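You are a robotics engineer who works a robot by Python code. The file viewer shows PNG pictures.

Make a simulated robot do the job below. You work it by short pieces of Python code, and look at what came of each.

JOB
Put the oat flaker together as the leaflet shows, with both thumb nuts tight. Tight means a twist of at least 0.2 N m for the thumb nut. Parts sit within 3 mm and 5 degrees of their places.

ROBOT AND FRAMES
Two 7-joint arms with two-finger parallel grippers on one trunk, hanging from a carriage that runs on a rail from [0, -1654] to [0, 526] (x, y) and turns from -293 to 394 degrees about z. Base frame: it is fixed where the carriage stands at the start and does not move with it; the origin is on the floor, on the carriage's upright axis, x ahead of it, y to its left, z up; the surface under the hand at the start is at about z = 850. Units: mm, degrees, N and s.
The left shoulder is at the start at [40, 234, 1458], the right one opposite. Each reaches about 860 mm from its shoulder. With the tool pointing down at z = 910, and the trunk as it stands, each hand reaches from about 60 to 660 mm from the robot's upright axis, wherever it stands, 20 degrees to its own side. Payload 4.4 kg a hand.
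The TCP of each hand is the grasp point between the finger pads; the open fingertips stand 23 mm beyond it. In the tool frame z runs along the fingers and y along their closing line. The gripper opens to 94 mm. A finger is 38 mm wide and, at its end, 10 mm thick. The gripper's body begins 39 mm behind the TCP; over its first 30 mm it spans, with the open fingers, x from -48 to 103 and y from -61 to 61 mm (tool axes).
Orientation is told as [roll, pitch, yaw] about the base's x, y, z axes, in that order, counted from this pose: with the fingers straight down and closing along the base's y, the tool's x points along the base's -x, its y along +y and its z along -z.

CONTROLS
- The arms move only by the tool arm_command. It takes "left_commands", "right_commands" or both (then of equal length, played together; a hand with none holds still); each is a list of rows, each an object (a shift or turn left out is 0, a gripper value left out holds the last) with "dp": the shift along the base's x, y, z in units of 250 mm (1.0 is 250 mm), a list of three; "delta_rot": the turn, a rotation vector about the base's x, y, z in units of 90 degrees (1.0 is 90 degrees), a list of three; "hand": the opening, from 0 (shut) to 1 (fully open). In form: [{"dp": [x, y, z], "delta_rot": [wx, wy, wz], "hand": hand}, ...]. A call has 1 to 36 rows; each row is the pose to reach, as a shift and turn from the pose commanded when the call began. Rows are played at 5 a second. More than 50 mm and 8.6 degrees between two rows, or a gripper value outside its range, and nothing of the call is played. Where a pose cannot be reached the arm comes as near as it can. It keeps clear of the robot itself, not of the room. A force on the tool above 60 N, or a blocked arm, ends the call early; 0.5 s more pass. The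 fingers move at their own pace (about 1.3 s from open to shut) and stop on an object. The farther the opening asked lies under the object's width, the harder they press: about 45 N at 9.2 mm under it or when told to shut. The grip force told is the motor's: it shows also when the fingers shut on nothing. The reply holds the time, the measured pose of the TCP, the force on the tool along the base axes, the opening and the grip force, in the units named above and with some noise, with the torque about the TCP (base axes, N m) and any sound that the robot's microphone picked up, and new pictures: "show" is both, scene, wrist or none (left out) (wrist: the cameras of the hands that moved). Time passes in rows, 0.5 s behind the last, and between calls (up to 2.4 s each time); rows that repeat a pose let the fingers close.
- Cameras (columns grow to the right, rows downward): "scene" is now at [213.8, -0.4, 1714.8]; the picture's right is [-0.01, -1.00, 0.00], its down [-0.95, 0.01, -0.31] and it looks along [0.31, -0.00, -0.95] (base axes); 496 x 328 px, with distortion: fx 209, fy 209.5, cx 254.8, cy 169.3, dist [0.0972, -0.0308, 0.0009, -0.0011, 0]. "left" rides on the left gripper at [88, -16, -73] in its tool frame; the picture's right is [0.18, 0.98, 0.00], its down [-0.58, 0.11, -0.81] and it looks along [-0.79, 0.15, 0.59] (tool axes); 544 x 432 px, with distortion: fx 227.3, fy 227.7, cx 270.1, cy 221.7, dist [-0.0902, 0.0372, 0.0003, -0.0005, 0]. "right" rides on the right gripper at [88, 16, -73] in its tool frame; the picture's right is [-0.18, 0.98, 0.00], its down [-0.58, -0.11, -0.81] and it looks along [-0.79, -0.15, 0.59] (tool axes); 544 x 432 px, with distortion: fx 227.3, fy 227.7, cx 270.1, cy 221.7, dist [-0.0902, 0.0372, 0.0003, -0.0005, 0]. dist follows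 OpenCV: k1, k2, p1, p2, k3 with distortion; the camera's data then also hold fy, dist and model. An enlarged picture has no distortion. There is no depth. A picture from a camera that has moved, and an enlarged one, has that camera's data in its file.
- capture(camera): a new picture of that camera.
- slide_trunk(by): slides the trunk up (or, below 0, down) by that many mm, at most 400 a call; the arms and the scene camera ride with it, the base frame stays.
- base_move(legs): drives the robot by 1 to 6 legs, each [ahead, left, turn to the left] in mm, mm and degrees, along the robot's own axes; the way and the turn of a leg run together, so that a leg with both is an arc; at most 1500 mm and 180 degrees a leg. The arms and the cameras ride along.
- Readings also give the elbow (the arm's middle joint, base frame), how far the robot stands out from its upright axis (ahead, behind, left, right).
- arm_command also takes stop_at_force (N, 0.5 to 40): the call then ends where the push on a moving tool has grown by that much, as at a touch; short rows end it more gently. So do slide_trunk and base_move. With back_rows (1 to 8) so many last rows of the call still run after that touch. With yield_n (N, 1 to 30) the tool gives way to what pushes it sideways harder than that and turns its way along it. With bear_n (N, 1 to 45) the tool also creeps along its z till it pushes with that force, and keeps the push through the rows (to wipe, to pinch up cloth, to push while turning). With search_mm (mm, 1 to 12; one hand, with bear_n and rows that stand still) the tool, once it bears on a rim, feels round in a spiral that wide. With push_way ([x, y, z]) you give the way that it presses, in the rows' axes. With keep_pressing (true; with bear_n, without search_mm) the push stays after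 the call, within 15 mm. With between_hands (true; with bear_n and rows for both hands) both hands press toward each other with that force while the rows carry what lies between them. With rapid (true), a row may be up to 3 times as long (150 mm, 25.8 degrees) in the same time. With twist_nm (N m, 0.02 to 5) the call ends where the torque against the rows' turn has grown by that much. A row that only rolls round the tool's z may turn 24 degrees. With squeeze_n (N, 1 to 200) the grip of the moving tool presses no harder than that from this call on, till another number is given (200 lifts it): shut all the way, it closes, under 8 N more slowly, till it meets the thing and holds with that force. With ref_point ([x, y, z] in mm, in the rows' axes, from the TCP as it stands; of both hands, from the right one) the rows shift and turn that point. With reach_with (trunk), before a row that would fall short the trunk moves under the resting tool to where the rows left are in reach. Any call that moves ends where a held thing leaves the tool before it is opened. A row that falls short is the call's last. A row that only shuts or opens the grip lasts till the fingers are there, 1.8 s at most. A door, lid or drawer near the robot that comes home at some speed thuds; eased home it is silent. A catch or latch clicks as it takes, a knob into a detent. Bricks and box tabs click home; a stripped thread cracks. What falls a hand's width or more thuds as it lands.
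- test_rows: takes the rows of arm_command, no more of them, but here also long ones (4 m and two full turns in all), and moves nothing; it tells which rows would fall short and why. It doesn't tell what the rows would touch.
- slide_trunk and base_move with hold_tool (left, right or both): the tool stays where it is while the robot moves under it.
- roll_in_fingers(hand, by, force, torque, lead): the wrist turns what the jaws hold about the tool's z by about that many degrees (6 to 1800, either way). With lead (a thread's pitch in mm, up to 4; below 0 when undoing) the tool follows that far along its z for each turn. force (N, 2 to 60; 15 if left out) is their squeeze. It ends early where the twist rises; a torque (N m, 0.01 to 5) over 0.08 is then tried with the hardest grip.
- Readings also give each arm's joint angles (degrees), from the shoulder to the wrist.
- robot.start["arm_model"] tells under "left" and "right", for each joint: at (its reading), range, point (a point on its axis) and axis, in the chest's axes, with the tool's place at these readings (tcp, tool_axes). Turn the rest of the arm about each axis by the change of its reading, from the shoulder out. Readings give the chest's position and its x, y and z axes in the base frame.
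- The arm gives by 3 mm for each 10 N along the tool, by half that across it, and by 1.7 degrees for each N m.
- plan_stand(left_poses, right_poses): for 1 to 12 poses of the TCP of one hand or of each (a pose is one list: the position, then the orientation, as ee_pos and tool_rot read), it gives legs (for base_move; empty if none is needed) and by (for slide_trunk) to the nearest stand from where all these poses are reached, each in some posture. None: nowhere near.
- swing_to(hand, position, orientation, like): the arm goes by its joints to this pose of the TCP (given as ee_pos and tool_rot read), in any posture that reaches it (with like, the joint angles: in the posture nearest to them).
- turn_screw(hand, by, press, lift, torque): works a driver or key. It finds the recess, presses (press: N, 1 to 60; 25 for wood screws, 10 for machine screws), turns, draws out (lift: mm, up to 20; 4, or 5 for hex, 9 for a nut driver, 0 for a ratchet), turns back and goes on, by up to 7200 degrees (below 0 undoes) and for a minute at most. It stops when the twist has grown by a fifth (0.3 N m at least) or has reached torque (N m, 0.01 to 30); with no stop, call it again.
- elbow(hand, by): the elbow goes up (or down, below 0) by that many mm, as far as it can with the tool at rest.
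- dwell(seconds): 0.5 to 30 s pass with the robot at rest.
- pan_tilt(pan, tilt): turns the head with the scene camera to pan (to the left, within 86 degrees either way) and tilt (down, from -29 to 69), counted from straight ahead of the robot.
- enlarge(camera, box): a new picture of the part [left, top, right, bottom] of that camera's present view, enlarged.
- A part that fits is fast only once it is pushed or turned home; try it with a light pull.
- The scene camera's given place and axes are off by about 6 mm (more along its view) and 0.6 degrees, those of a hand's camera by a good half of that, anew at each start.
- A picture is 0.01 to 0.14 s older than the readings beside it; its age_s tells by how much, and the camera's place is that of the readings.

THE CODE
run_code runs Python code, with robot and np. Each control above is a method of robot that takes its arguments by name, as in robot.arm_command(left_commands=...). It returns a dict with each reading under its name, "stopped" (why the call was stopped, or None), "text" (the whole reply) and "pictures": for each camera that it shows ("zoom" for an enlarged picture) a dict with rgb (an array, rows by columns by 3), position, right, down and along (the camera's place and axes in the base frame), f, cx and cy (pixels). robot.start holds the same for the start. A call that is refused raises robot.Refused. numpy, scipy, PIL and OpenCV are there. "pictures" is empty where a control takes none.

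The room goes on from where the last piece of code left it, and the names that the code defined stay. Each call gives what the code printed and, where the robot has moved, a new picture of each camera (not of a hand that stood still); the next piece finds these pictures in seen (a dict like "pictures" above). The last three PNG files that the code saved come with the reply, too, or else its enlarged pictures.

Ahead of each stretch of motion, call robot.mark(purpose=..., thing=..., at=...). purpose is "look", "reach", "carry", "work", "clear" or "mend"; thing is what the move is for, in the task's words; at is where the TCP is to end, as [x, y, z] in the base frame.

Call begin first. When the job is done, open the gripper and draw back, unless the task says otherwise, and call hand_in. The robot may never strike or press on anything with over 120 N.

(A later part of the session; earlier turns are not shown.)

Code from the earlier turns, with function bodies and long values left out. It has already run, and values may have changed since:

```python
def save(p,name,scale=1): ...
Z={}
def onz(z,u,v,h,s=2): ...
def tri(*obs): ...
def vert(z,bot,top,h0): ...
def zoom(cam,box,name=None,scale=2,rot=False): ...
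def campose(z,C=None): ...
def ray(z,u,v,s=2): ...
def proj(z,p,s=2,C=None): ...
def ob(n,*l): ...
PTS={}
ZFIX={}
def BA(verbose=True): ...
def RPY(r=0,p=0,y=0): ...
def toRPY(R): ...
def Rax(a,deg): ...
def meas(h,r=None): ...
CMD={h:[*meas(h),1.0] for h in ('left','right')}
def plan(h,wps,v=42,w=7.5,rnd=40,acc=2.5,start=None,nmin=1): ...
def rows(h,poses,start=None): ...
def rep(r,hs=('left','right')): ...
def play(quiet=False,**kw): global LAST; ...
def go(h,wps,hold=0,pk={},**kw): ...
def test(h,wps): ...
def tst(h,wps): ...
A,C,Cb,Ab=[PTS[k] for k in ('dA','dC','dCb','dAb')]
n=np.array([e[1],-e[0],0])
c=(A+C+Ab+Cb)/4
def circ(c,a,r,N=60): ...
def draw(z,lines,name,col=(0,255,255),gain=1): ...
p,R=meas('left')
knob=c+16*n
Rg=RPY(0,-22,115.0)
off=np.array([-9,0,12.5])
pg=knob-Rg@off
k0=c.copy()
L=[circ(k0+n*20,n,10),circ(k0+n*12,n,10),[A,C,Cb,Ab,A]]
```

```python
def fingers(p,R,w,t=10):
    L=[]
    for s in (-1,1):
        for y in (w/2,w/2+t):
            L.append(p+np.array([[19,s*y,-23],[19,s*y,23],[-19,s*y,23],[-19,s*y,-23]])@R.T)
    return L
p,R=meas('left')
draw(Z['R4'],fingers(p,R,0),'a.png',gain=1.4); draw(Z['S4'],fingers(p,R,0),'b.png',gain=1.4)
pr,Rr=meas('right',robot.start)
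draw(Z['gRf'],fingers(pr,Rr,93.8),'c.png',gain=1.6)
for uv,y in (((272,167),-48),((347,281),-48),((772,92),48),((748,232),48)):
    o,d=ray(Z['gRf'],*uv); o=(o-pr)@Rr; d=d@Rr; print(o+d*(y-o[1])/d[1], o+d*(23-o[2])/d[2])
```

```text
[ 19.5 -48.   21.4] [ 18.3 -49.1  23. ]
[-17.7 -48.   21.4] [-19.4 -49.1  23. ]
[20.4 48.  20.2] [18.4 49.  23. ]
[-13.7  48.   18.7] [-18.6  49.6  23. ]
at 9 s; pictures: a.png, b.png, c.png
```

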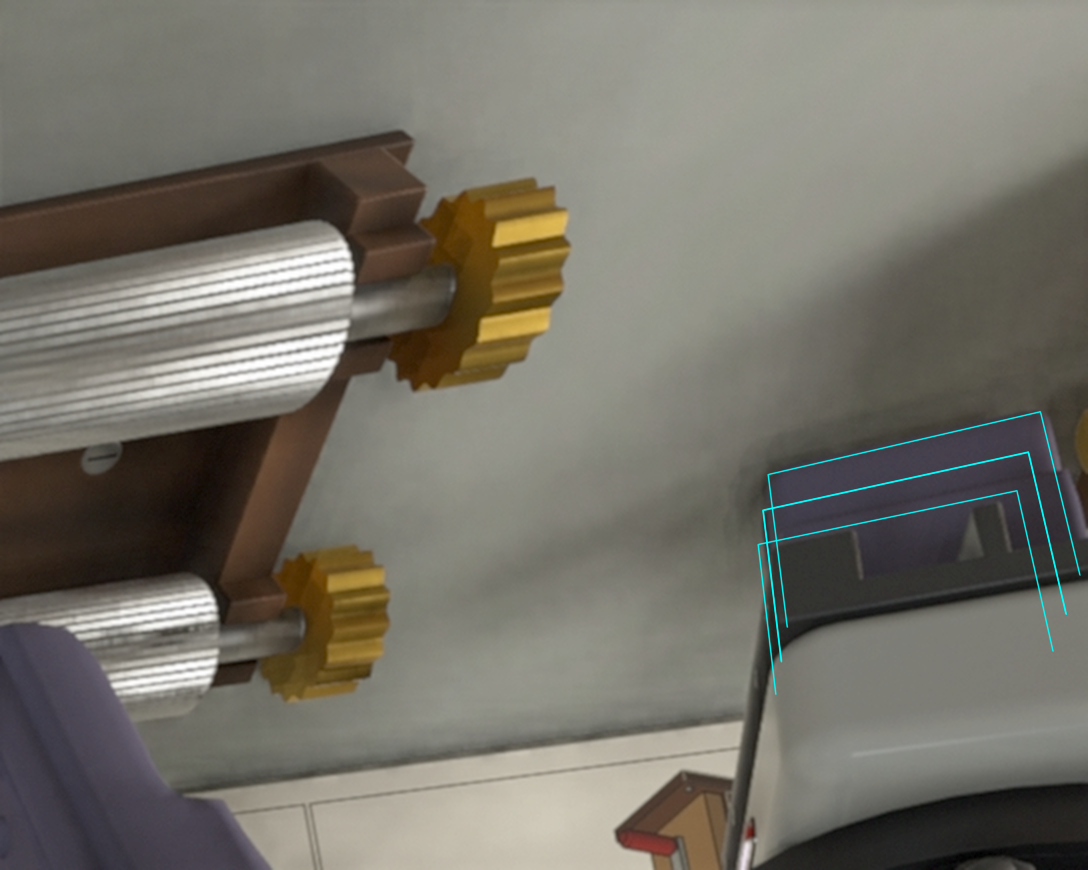

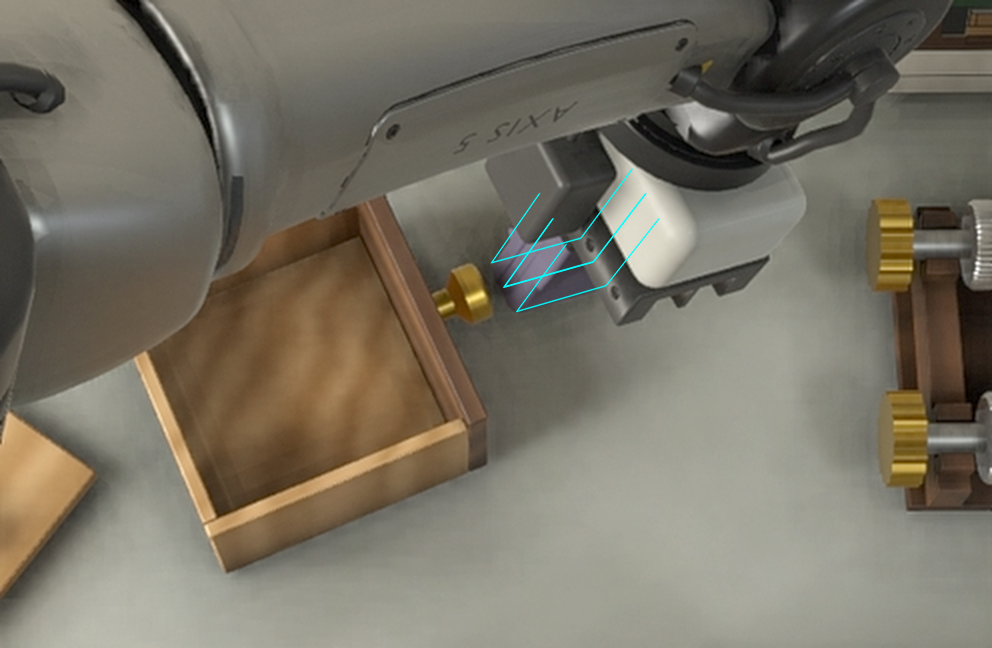

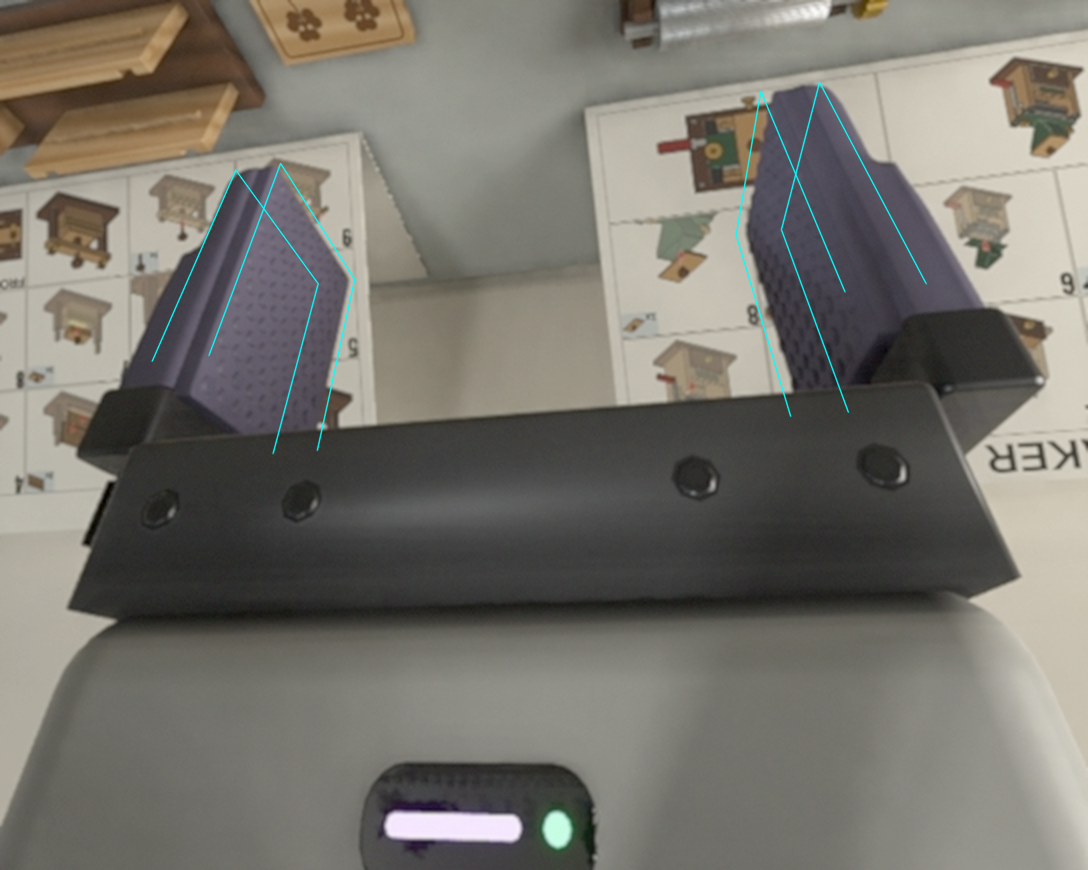

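```python
ob('fs1',('L4',906,659)); ob('fbTL',('L4',857,655))
ob('d2Cb',('L4',725,506),('S4',486,463))
ob('d2C',('S4',487,417)); ZFIX['d2C']=(903.2,0.5)
ob('d2F',('S4',209,535)); ZFIX['d2F']=(898,0.5)
ob('d2Ab',('L4',270,441)); ZFIX['d2Ab']=(849,0.3)
ob('cs1',('R4',101,457)); ob('cc1',('R4',409,132))
BA(['d','fs1','fbTL'])
a2,c2=PTS['d2Ab'],PTS['d2Cb']; e2=a2-c2; e2[2]=0; print(np.linalg.norm(e2),np.degrees(np.arctan2(e2[1],e2[0])))
f=PTS['d2F']-PTS['d2C']; f0=PTS['dF']-PTS['dC']; print(np.degrees(np.arctan2(f[1],f[0])),np.degrees(np.arctan2(f0[1],f0[0])))
```

```text
dA [543.   10.4 903.2] +- [0.5 0.4 1.9] [0.5, 0.6, 0.5, 0.5, 0.4, 0.3]
dB [540.5  16.  902.8] +- [0.5 0.4 1.9] [0.8, 0.6, 0.5, 0.6, 0.4, 0.3]
dC [452.7 -31.4 903.3] +- [0.6 0.5 1.9] [0.3, 0.1, 0.3, 0.1]
dCb [452.9 -31.7 849.8] +- [0.6 0.5 2. ] [0.5, 0.5, 0.1, 0.3]
dE [503.   98.6 896.8] +- [0.7 0.8 2.8] [0.6, 0.2, 0.4, 0.2]
dF [412.3  57.2 898.2] +- [0.8 0.7 2. ] [1.1, 0.3, 0.5]
dFb [416.   57.9 835.7] +- [ 8.6  2.7 34.7] [0.1, 0.0]
fs1 [333.3  16.1 862.6] +- [1.  0.7 2. ] [0.2, 0.2, 0.6, 2.0]
dAb [543.   10.8 848.8] +- [0.5 0.7 2.1] [0.1, 0.3]
fbTL [344.3  27.  861.5] +- [1.  0.7 2. ] [0.2, 0.1, 0.5, 0.9]
d2Cb [442.7  -6.  849.4] +- [0.9 0.7 1.9] [0.0, 0.1]
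d2C [442.3  -6.  903.2] +- [1.3 0.8 0.5] [0.0]
d2F [404.7  83.6 898. ] +- [1.4 0.9 0.5] [0.0]
d2Ab [532.9  34.5 849. ] +- [0.8 4.  0.3] [0.0]
scene [ 1.62  1.11 11.63 -0.6   0.38  0.02] +- [1.76 1.88 2.78 0.11 0.12 0.17]
left [-2.89  2.55  2.24  0.51 -0.42  0.17] +- [0.66 1.72 1.08 0.12 0.17 0.12]
right [-1.56 -1.28  1.55  0.21  0.23 -0.39] +- [1.42 1.75 1.68 0.11 0.16 0.14]
98.82915182990538 24.13236445025839
112.74210945719675 114.50888335539568
at 9 s; pictures: none, as the robot has not moved
```

```python
hd=113.2; n=-np.array([np.cos(np.radians(hd)),np.sin(np.radians(hd)),0]); c=np.array([488.2,13.6,879])
knob=c+16*n; Rg=RPY(0,-22,hd); off=np.array([-9,0,12.5]); pg=knob-Rg@off+np.array([-0.4,-0.5,0.8]); print(pg)
robot.mark(purpose='mend',thing='drawer',at=pg.tolist())
ps=[(CMD['left'][0],CMD['left'][1],38/94)]+plan('left',[(pg,Rg,38)],v=12,start=[CMD['left'][0],CMD['left'][1],38/94])
r=play(left=ps)
L=[circ(c+n*20,n,10),circ(c+n*12,n,10)]
Z['L5']=zoom('left',[170,100,380,268]); draw(Z['L5'],L,'a.png',gain=1.5)
Z['S5']=zoom('scene',[215,135,275,185]); draw(Z['S5'],L+fingers(*meas('left'),38),'b.png',gain=1.3)
```

```text
[499.2 -13.6 888. ]
t 11.6 stopped: None
left [499.8, -13.1, 885.6] [0.0, -22.1, 113.3] F [1.0, 0.3, 0.6] T [-0.04, -0.01, -0.04] w 38.0 0.0 q [64.5, -4.5, -107.9, 52.4, -103.3, 85.0, -2.3] el [368.9, 173.6, 1187.5]
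  > left joints allow a turn about the tool's z of: [170.0, -180.0]
at 12 s; pictures: scene, left, a.png, b.png
```

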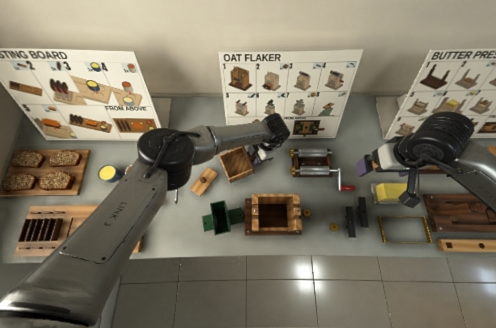

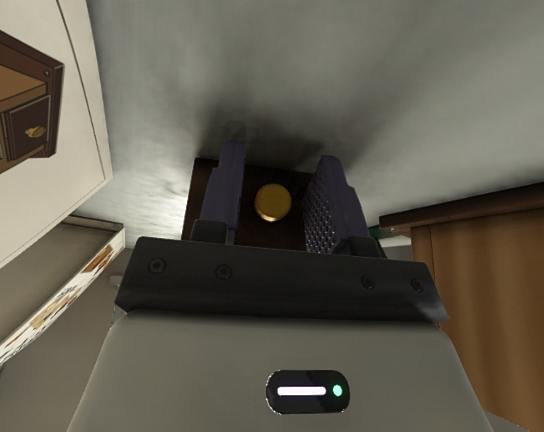

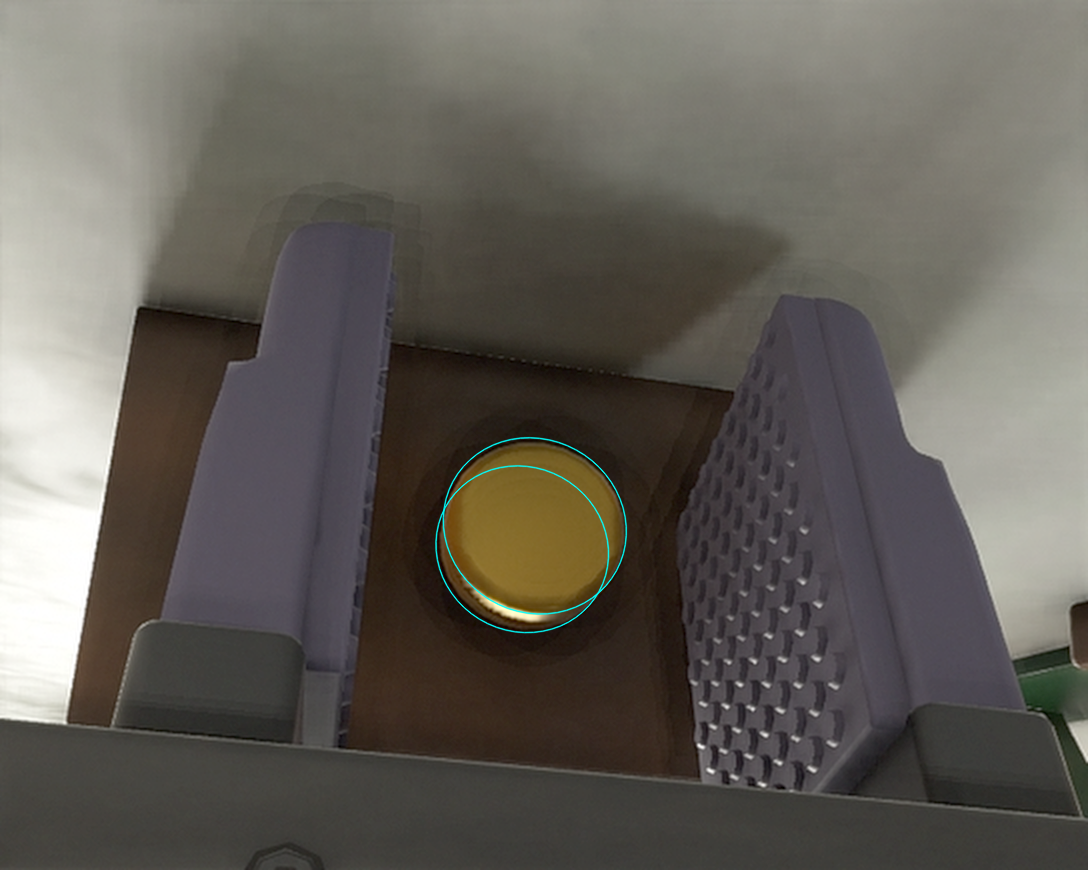

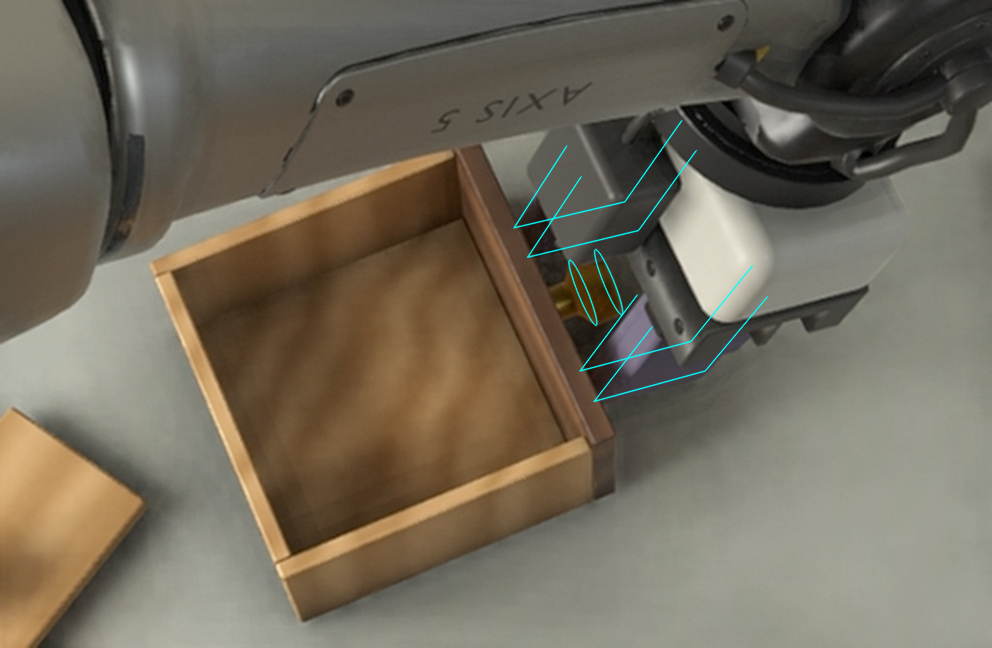

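```python
r=play(left=[(CMD['left'][0],CMD['left'][1],0.0)]*2,squeeze_n=30)
Z['L6']=zoom('left',[170,100,380,268]); draw(Z['L6'],L,'a.png',gain=1.5)
Z['S6']=zoom('scene',[215,135,275,185]); draw(Z['S6'],L,'b.png',gain=1.3)
```

```text
t 13.2 stopped: None
left [499.9, -13.0, 885.7] [0.0, -22.0, 113.2] F [-0.8, -0.3, 0.4] T [-0.03, -0.01, -0.01] w 18.6 25.8 q [64.5, -4.5, -108.0, 52.5, -103.4, 85.0, -2.5] el [371.4, 176.9, 1191.0]
  > left_mean force: [0.1, 0.21, 0.19]
  > right_mean force: [-0.01, -0.08, 0.12]
  > left joints allow a turn about the tool's z of: [170.0, -180.0]
at 13 s; pictures: scene, left, a.png, b.png
```

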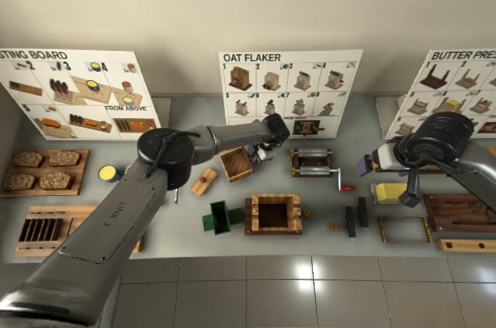

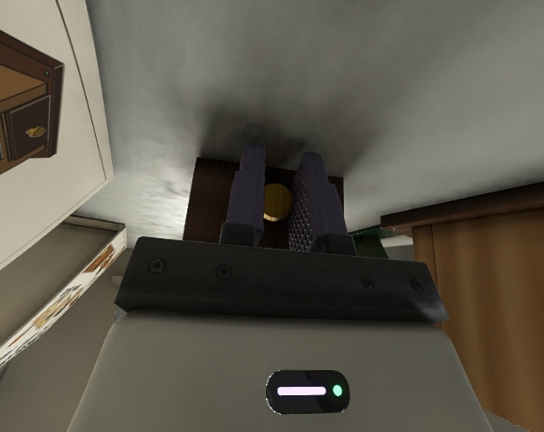

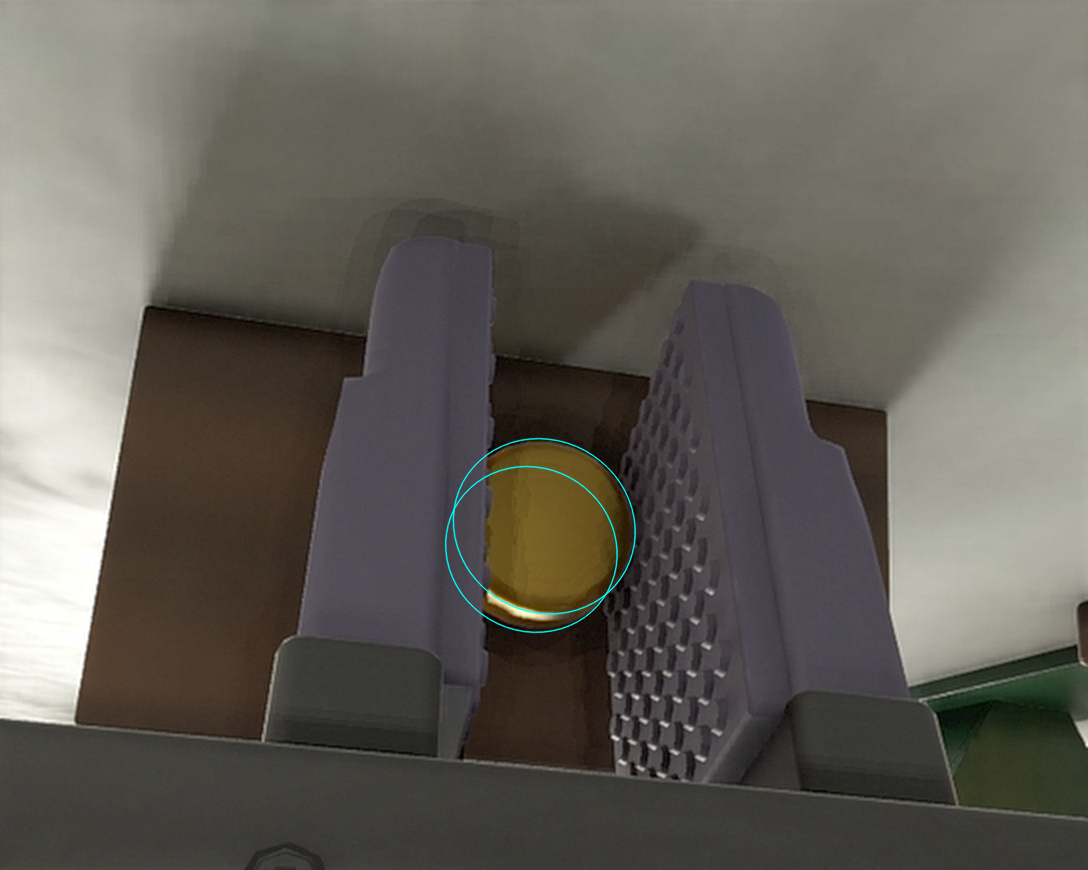

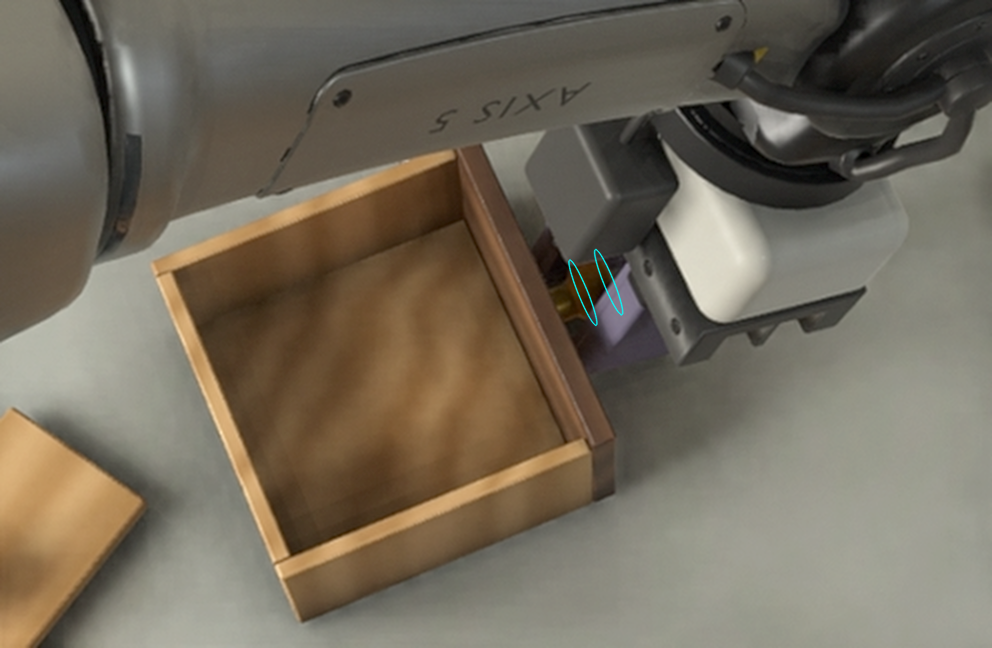

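```python
p,R=meas('left')
e=np.array([-n[1],n[0],0]); f0=np.array([c[0],c[1],849.2])
def dbox(f0,n,e,up=np.array([0,0,1.])):
    P=lambda a,b,h:f0-n*a+e*b+up*h
    return [np.array([P(0,-49.75,0),P(0,49.75,0),P(0,49.75,54),P(0,-49.75,54),P(0,-49.75,0)]),
            np.array([P(6,-49.75,49),P(97.3,-49.75,49),P(97.3,49.75,49),P(6,49.75,49)]),
            np.array([P(0,-49.75,0),P(97.3,-49.75,0),P(97.3,-49.75,49)]),np.array([P(0,49.75,0),P(97.3,49.75,0),P(97.3,49.75,49)])]
DT=[(L_-p)@R for L_ in dbox(f0,n,e)]
draw(Z['S6'],dbox(f0,n,e),'c.png',gain=1.3)
robot.mark(purpose='carry',thing='drawer',at=[205,-66,898])
r=go('left',[(CMD['left'][0]+[-6,8,75],None,0)],pk=dict(v=25),squeeze_n=200)
p,R=meas('left'); Lw=[p+L_@R.T for L_ in DT]
Z['L7']=zoom('left',[170,100,380,268]); draw(Z['L7'],Lw,'a.png',gain=1.5)
Z['S7']=zoom('scene',[205,125,275,185]); draw(Z['S7'],Lw,'b.png',gain=1.3)
```

```text
t 14.8 stopped: None
left [493.6, -5.1, 960.7] [0.0, -22.0, 113.1] F [0.1, 0.1, -0.6] T [-0.1, -0.03, 0.0] w 18.1 45.0 q [71.7, 1.7, -105.3, 68.7, -100.4, 91.1, 4.5] el [392.8, 214.7, 1233.8]
  > left joints allow a turn about the tool's z of: [170.0, -170.0]
at 15 s; pictures: scene, left, c.png, a.png, b.png
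```

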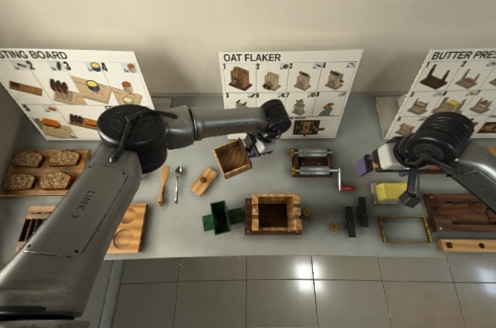

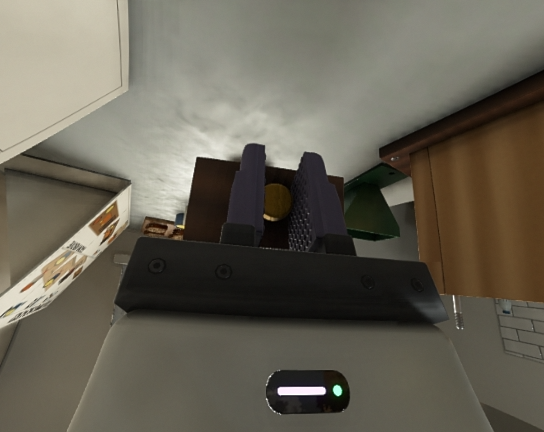

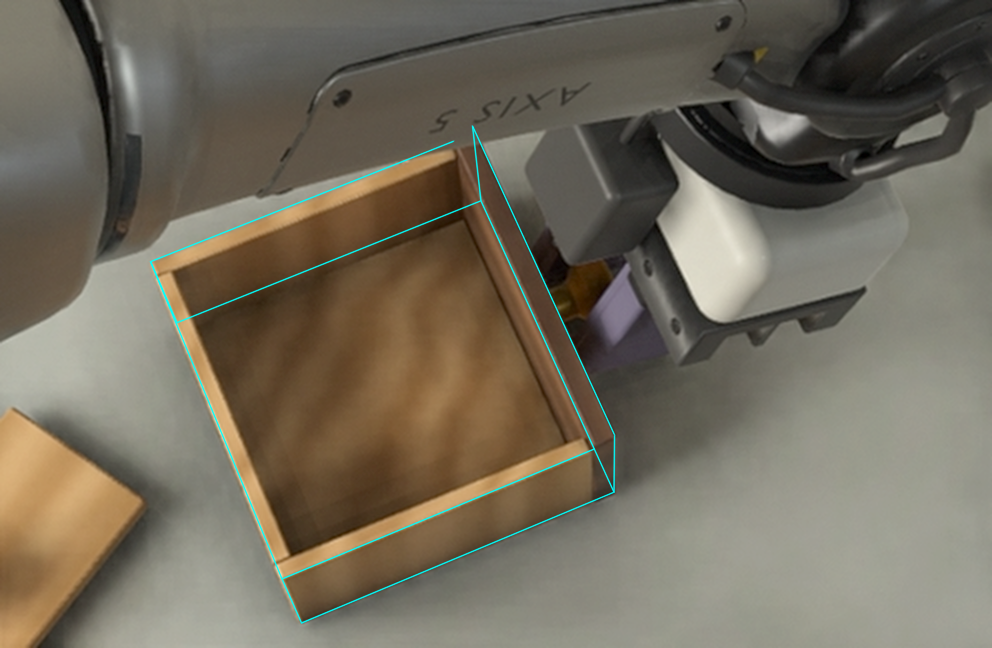

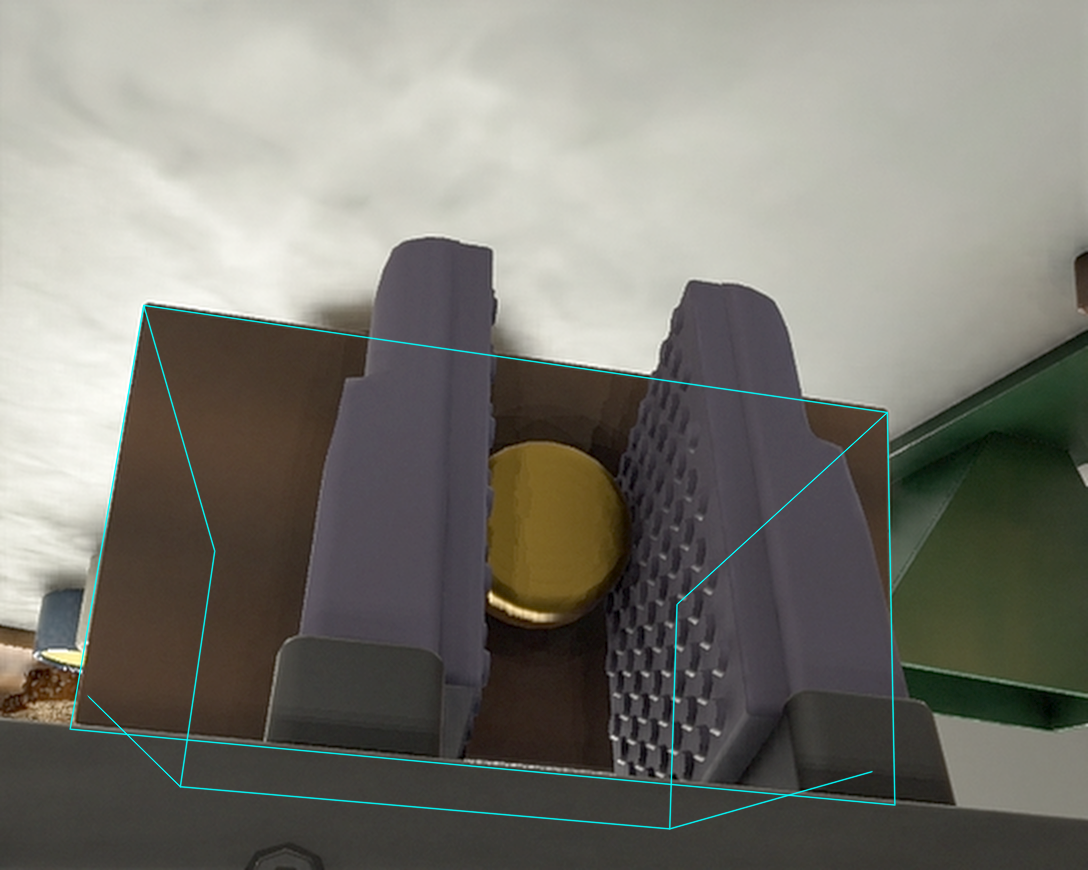

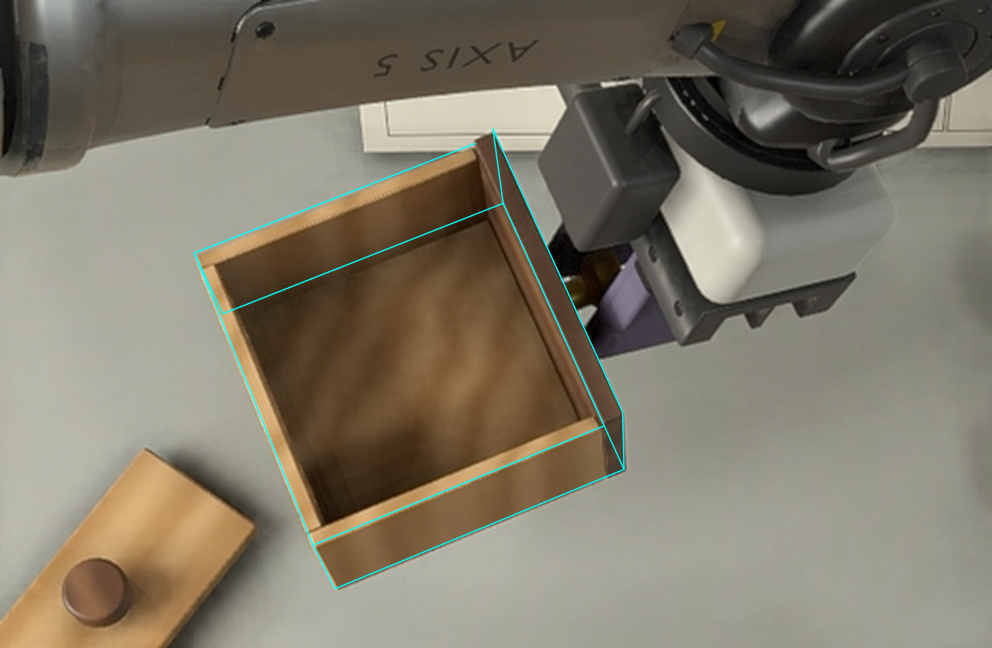

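```python
Z['L7a']=zoom('left',[335,135,475,250],'a.png')
Z['L7b']=zoom('left',[420,260,544,350],'b.png')
Z['hop2']=zoom('scene',[190,193,260,243],'c.png')
```

```text
at 15 s; pictures: a.png, b.png, c.png
```

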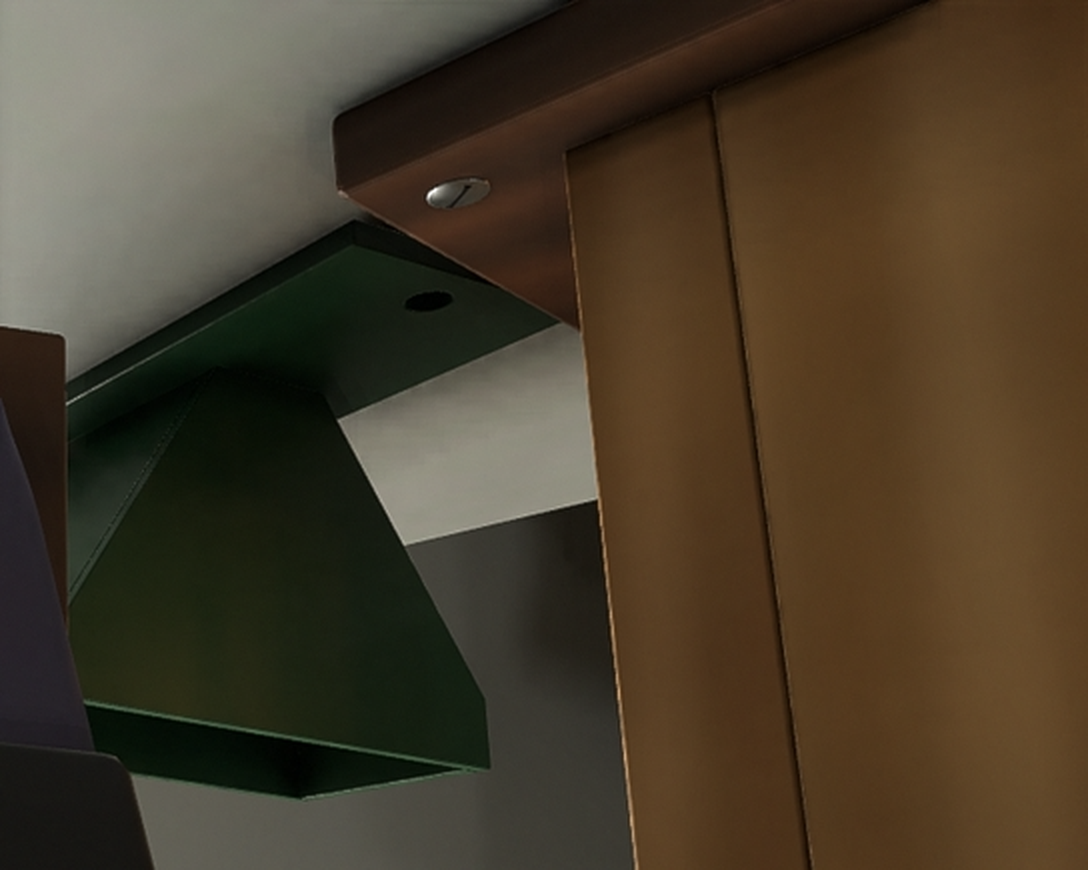

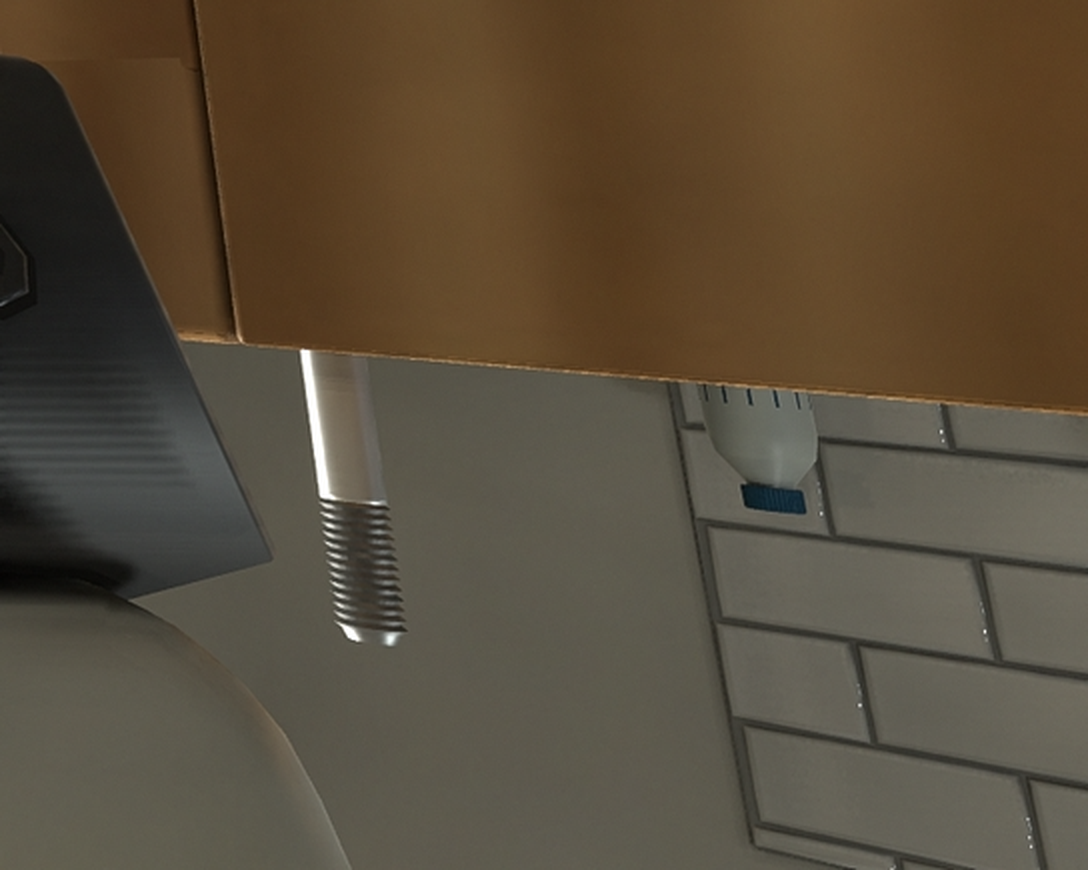

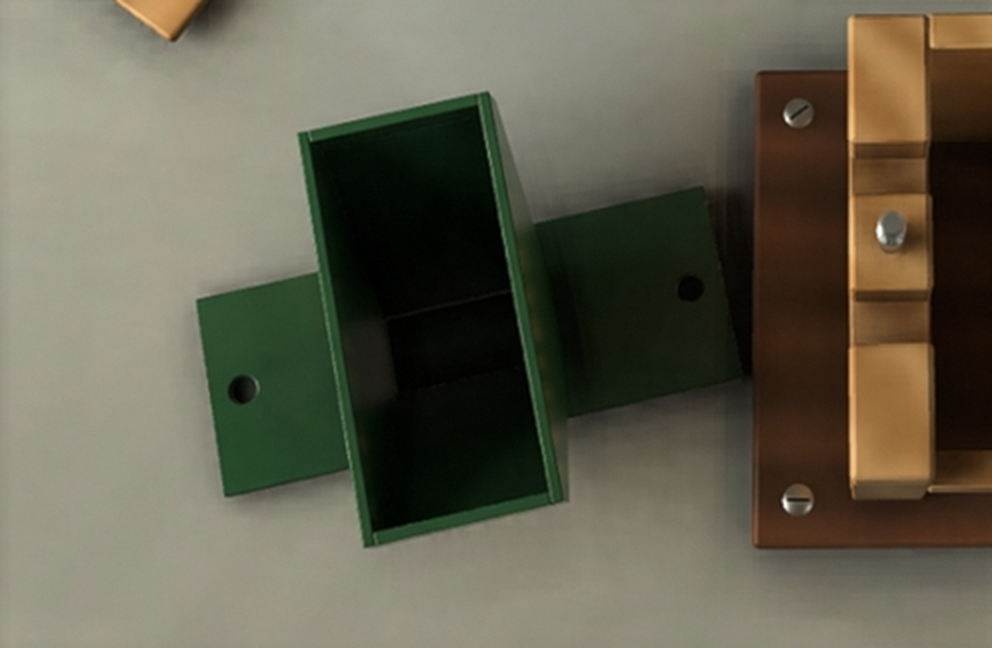

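```python
ob('fs1',('L7a',458,192),('hop2',797,112)); ob('fbTL',('L7a',339,193),('hop2',756,72)); ob('hh2',('L7a',428,301),('hop2',690,288))
ob('fTLi',('L7b',240,343),('frame2',256,76),('frame',266,103),('hop2',926,15))
ob('fTLb',('L7a',566,152),('L3b',375,158))
ob('stL',('L7b',374,645),('frame2',221,270),('frame',234,288),('hop2',891,225))
ob('hpNR',('L7a',490,768),('hop2',563,501),('hop',596,515))
ob('hpNL',('L7a',303,799),('hop2',365,547),('hop',409,557))
ob('hbFR',('L7a',353,244),('hop2',703,186),('hop',726,210))
ZFIX['fs2']=(862.6,0.5); ZFIX['fs3']=(862.6,0.5)
BA(['f','h','st'])
zt=PTS['fTLi'][2]
F2=Z['frame2']
for nme,uv in dict(TL=(182,77),TR=(753,73),BR=(784,501),BL=(186,510),BLi=(262,510),BRi=(715,503),sl1=(220,193),sl2=(220,241),sl3=(222,331),sl4=(222,380),sr1=(725,191),sr2=(730,237),sr3=(735,328),sr4=(740,377)).items(): print(nme,onz(F2,*uv,zt))
print('stud R',onz(F2,759,267,PTS['stL'][2]))
```

```text
fs1 [333.4  16.1 862.9] +- [0.9 0.6 2. ] [0.0, 0.2, 0.8, 1.8, 0.3, 0.4]
fs2 [233.2  16.2 862.6] +- [1.2 1.  0.5] [0.0, 0.0]
fs3 [ 232.4 -150.2  862.6] +- [1.2 1.1 0.5] [0.0, 0.0]
fTL [334.    1.7 993.3] +- [ 5.5  0.7 30.2] [0.1, 0.1]
fTR [ 333.4 -136.6  995. ] +- [ 3.8  4.3 20.4] [0.1, 0.1]
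fBR [ 233.5 -135.1 1000.1] +- [ 1.4  5.2 24.7] [0.0, 0.0]
fBL [ 232.3    1.5 1019.8] +- [  4.8   1.1 174.2] [0.0, 0.0]
fbTL [344.4  27.2 861.9] +- [0.9 0.6 2. ] [0.2, 0.2, 0.8, 0.6, 0.1, 0.5]
hh2 [288.2  45.1 853.3] +- [1.  0.7 2. ] [0.0, 0.2, 0.7, 0.3, 0.2]
fTLi [333.1 -15.7 999.5] +- [0.9 0.7 1.9] [0.0, 0.3, 0.2, 0.3]
fTLb [327.2   3.7 860. ] +- [6.7 3.1 4.5] [0.3, 0.6]
stL [ 283.6   -6.5 1029.7] +- [1.1 0.8 2. ] [0.3, 0.3, 0.4, 0.3]
hpNR [232.   70.5 923.9] +- [1.2 0.9 2. ] [0.1, 0.3, 0.5]
hpNL [222.1 116.5 923.3] +- [1.2 1.  2.1] [0.3, 0.4, 0.1]
hbFR [315.3  42.3 853. ] +- [1.  0.7 2. ] [0.2, 0.3, 0.6]
scene [-0.03  1.9  11.35 -0.53  0.49  0.07] +- [1.4  1.68 2.6  0.09 0.09 0.16]
left [-2.65  2.73  1.67  0.45 -0.48  0.16] +- [0.64 1.72 1.   0.1  0.17 0.11]
right [-1.92 -1.27  0.87  0.18  0.2  -0.35] +- [1.35 1.75 1.58 0.11 0.16 0.13]
TL [332.8   1.8 999.5]
TR [ 332.6 -135.5  999.5]
BR [ 233.5 -135.2  999.5]
BL [232.9   1.5 999.5]
BLi [232.7 -15.8 999.5]
BRi [ 233.2 -119.4  999.5]
sl1 [305.   -7.  999.5]
sl2 [293.7  -6.9 999.5]
sl3 [272.9  -7.1 999.5]
sl4 [261.8  -7.  999.5]
sr1 [ 304.4 -126.8  999.5]
sr2 [ 293.5 -127.2  999.5]
sr3 [ 272.5 -126.8  999.5]
sr4 [ 261.3 -127.2  999.5]
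stud R [ 282.9 -126.9 1029.7]
at 15 s; pictures: none, as the robot has not moved
```

```python
for uv in ((130,447),(930,383)):
    o,d=ray(Z['gRf'],*uv); o=(o-pr)@Rr; d=d@Rr; print('rail',o+d*(-39-o[2])/d[2])
for uv in ((68,608),(1020,575),(1045,381),(905,318),(1000,310),(870,160),(893,163)):
    o,d=ray(Z['gRf'],*uv); o=(o-pr)@Rr; d=d@Rr; print(uv,[o+d*(x-o[0])/d[0] for x in (19,21,25)])
def boxpts(lo,hi,s=5):
    g=[np.linspace(a,b,max(2,int(np.ceil((b-a)/s))+1)) for a,b in zip(lo,hi)]
    P=np.stack(np.meshgrid(*g,indexing='ij'),-1).reshape(-1,3)
    m=((np.abs(P-lo)<1e-6)|(np.abs(P-hi)<1e-6)).any(1); return P[m]
def handpts(h,w):
    cy=-16 if h=='left' else 16; H={}
    f=[]
    for s in (-1,1):
        for (x,y1,z0,z1) in ((19,10,8,23),(19,13.5,-23,8),(21,15,-39,-23)):
            q=boxpts([-x,w/2,z0],[x,w/2+y1,z1],3); q[:,1]*=s; f.append(q)
    H['fingers']=np.vstack(f)
    H['rail']=boxpts([-26,-51,-55],[26,51,-39],4); H['body']=boxpts([-31,-52,-100],[31,52,-55],6); H['box']=boxpts([-48,-20,-100],[-25,20,-55],5)
    H['cam']=np.vstack([boxpts([76,cy-18,-100],[112,cy+18,-60],5),boxpts([30,-18,-112],[90,18,-85],6)])
    u=np.random.RandomState(0).randn(400,3); H['wrist']=u/np.linalg.norm(u,axis=1)[:,None]*68+[0,0,-162]
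    return H
def sdbox(P,c,hs,yaw=0):
    q=np.abs((P-c)@Rax('z',yaw))-hs; return np.linalg.norm(np.maximum(q,0),axis=1)+np.minimum(q.max(1),0)
def bx(lo,hi,yaw=0): lo=np.array(lo,float);hi=np.array(hi,float); return ((lo+hi)/2,(hi-lo)/2,yaw)
WORLD={'counter':bx([160,-1500,700],[800,1500,849.5]),'base':bx([222,-161,849],[344.4,27.2,862]),
 'wallL':bx([233,-15.7,862],[333,1.7,999.5]),'wallR':bx([233,-135.5,862],[333,-118.5,999.5]),'back':bx([325,-119,862],[333,-15,999.5]),'rail':bx([233,-119,914],[241,-15,945]),
 'studL':bx([280.5,-9.8,999],[286.5,-3.8,1030]),'studR':bx([280,-130,999],[286,-124,1030]),
 'hopper':bx([276-50,104-24,849],[276+50,104+24,924],12.4),'lid':bx([414-50,178-24,849],[414+50,178+24,878],-36),
 'cradle':bx([424,-295,849],[528,-135,897]),'crank':bx([368,-365,849],[450,-305,890])}
def clear(h,poses,held=None,skip=(),n=5):
    best={}
    for i,(p,R,g) in enumerate(poses):
        H=handpts(h,g*94 if held is None else held[1])
        if held is not None: H['held']=held[0]
        for a,P in H.items():
            W=p+P@R.T
            for b,B in list(WORLD.items())+[('leaflet',None)]:
                if b in skip: continue
                d=float(sdbox(W,*B).min()) if B is not None else float(np.min(-(W[:,0]-581)*0.866+(W[:,2]-850)*0.5))
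                if d<best.get((a,b),(1e9,))[0]: best[(a,b)]=(round(d,1),i)
    print(sorted(best.items(),key=lambda kv:kv[1])[:n])
p,R=meas('left')
Ri=RPY(0,-22,0); f0t=(DT[0][0]+DT[0][1])/2; print('f0 in tool',f0t, Ri@f0t)
DP=(boxpts([0,-49.75,0],[97.3,49.75,54],5)+Ri@f0t)@Ri
wps=[([440,50,1025],RPY(0,-22,100)),([330,85,1030],RPY(0,-22,78)),([210,60,1015],RPY(0,-22,55)),([115,0,965],RPY(0,-22,32)),([85,-45,925],RPY(0,-22,14))]
ps=plan('left',wps,v=38,w=6,rnd=60); print(len(ps)); clear('left',ps,(DP,18))
print(robot.test_rows(left_commands=rows('left',ps))['text'])
```

```text
rail [ 21.6 -52.9 -39. ]
rail [ 22.3  50.  -39. ]
(68, 608) [array([ 19. , -54.7, -58.9]), array([ 21. , -52.7, -59.2]), array([ 25. , -48.7, -60. ])]
(1020, 575) [array([ 19. ,  51.7, -58.6]), array([ 21. ,  50.7, -59. ]), array([ 25. ,  48.5, -59.7])]
(1045, 381) [array([ 19. ,  63.7, -38.3]), array([ 21. ,  62.2, -39.2]), array([ 25. ,  59.4, -41.1])]
(905, 318) [array([ 19. ,  52.5, -28. ]), array([ 21. ,  51.4, -29.2]), array([ 25. ,  49.2, -31.8])]
(1000, 310) [array([ 19. ,  63.5, -28.1]), array([ 21. ,  62. , -29.4]), array([ 25. ,  59.2, -31.9])]
(870, 160) [array([19. , 58.1,  1.8]), array([21. , 56.9, -0.3]), array([25. , 54.3, -4.6])]
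(893, 163) [array([19. , 61. ,  0.4]), array([21. , 59.7, -1.6]), array([25. , 57. , -5.8])]
f0 in tool [-13.3   0.3  44.7] [ 29.1   0.3 -36.5]
20
[(('held', 'wallL'), (-3.6, 16)), (('held', 'rail'), (0.9, 16)), (('held', 'hopper'), (12.8, 14)), (('cam', 'studL'), (23.7, 8)), (('rail', 'studL'), (25.0, 9))]
every row is in reach
at 15 s; pictures: scene
```

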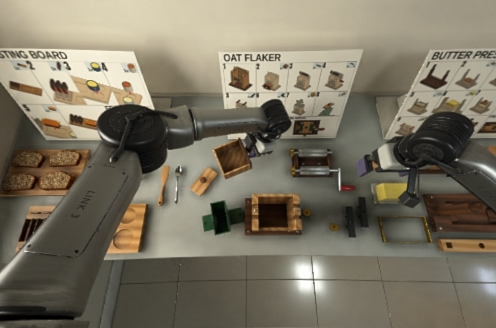

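```python
def handpts(h,w):
    cy=-16 if h=='left' else 16; H={}
    f=[]
    for s in (-1,1):
        for (x,y1,z0,z1) in ((19,10,0,23),(19,13,-29,0),(21,15,-39,-29)):
            q=boxpts([-x,w/2,z0],[x,w/2+y1,z1],2.5); q[:,1]*=s; f.append(q)
    H['fingers']=np.vstack(f)
    H['rail']=boxpts([-23,-52,-59],[23,52,-39],4); H['body']=boxpts([-29,-52,-100],[29,52,-59],6); H['box']=boxpts([-48,-20,-100],[-25,20,-58],5)
    H['cam']=np.vstack([boxpts([76,cy-18,-100],[110,cy+18,-60],5),boxpts([30,-18,-112],[90,18,-85],6)])
    u=np.random.RandomState(0).randn(400,3); H['wrist']=u/np.linalg.norm(u,axis=1)[:,None]*68+[0,0,-162]
    return H
wps=[([440,50,1028],RPY(0,-22,100)),([330,85,1032],RPY(0,-22,80)),([195,65,1018],RPY(0,-22,62)),([92,-5,980],RPY(0,-22,42)),([72,-58,925],RPY(0,-22,14)),([84,-66.5,903],Ri)]
ps=plan('left',wps,v=38,w=6,rnd=60); print(len(ps)); clear('left',ps,(DP,18))
print(robot.test_rows(left_commands=rows('left',ps))['text'])
```

```text
23
[(('held', 'base'), (12.5, 22)), (('held', 'wallL'), (15.0, 15)), (('held', 'rail'), (16.3, 16)), (('held', 'counter'), (17.0, 22)), (('held', 'wallR'), (22.8, 22))]
every row is in reach
at 15 s; pictures: scene
```

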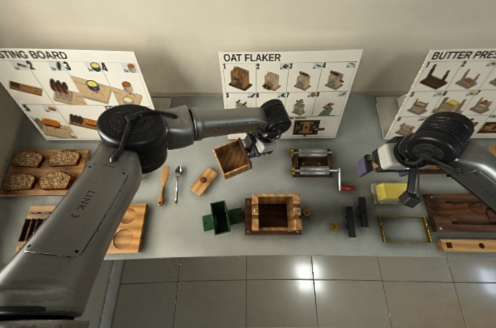

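```python
w1=wps[:3]+[([86,-18,968],RPY(0,-22,35))]
ps=plan('left',w1,v=38,w=6,rnd=60); clear('left',ps,(DP,18),n=3)
r=play(left=ps)
Z['L8']=zoom('left',[300,90,544,330],'a.png')
```

```text
[(('held', 'wallL'), (19.5, 16)), (('cam', 'studL'), (24.5, 7)), (('held', 'hopper'), (24.9, 14))]
t 18.6 stopped: None
left [86.8, -16.8, 965.7] [0.1, -22.1, 34.9] F [0.5, 0.0, -0.3] T [-0.01, 0.03, -0.02] w 18.1 45.3 q [60.9, -20.6, -133.3, 125.9, -124.9, 104.6, 15.0] el [331.3, 81.6, 1174.0]
  > left joints allow a turn about the tool's z of: [190.0, -160.0]
at 19 s; pictures: scene, left, a.png
```

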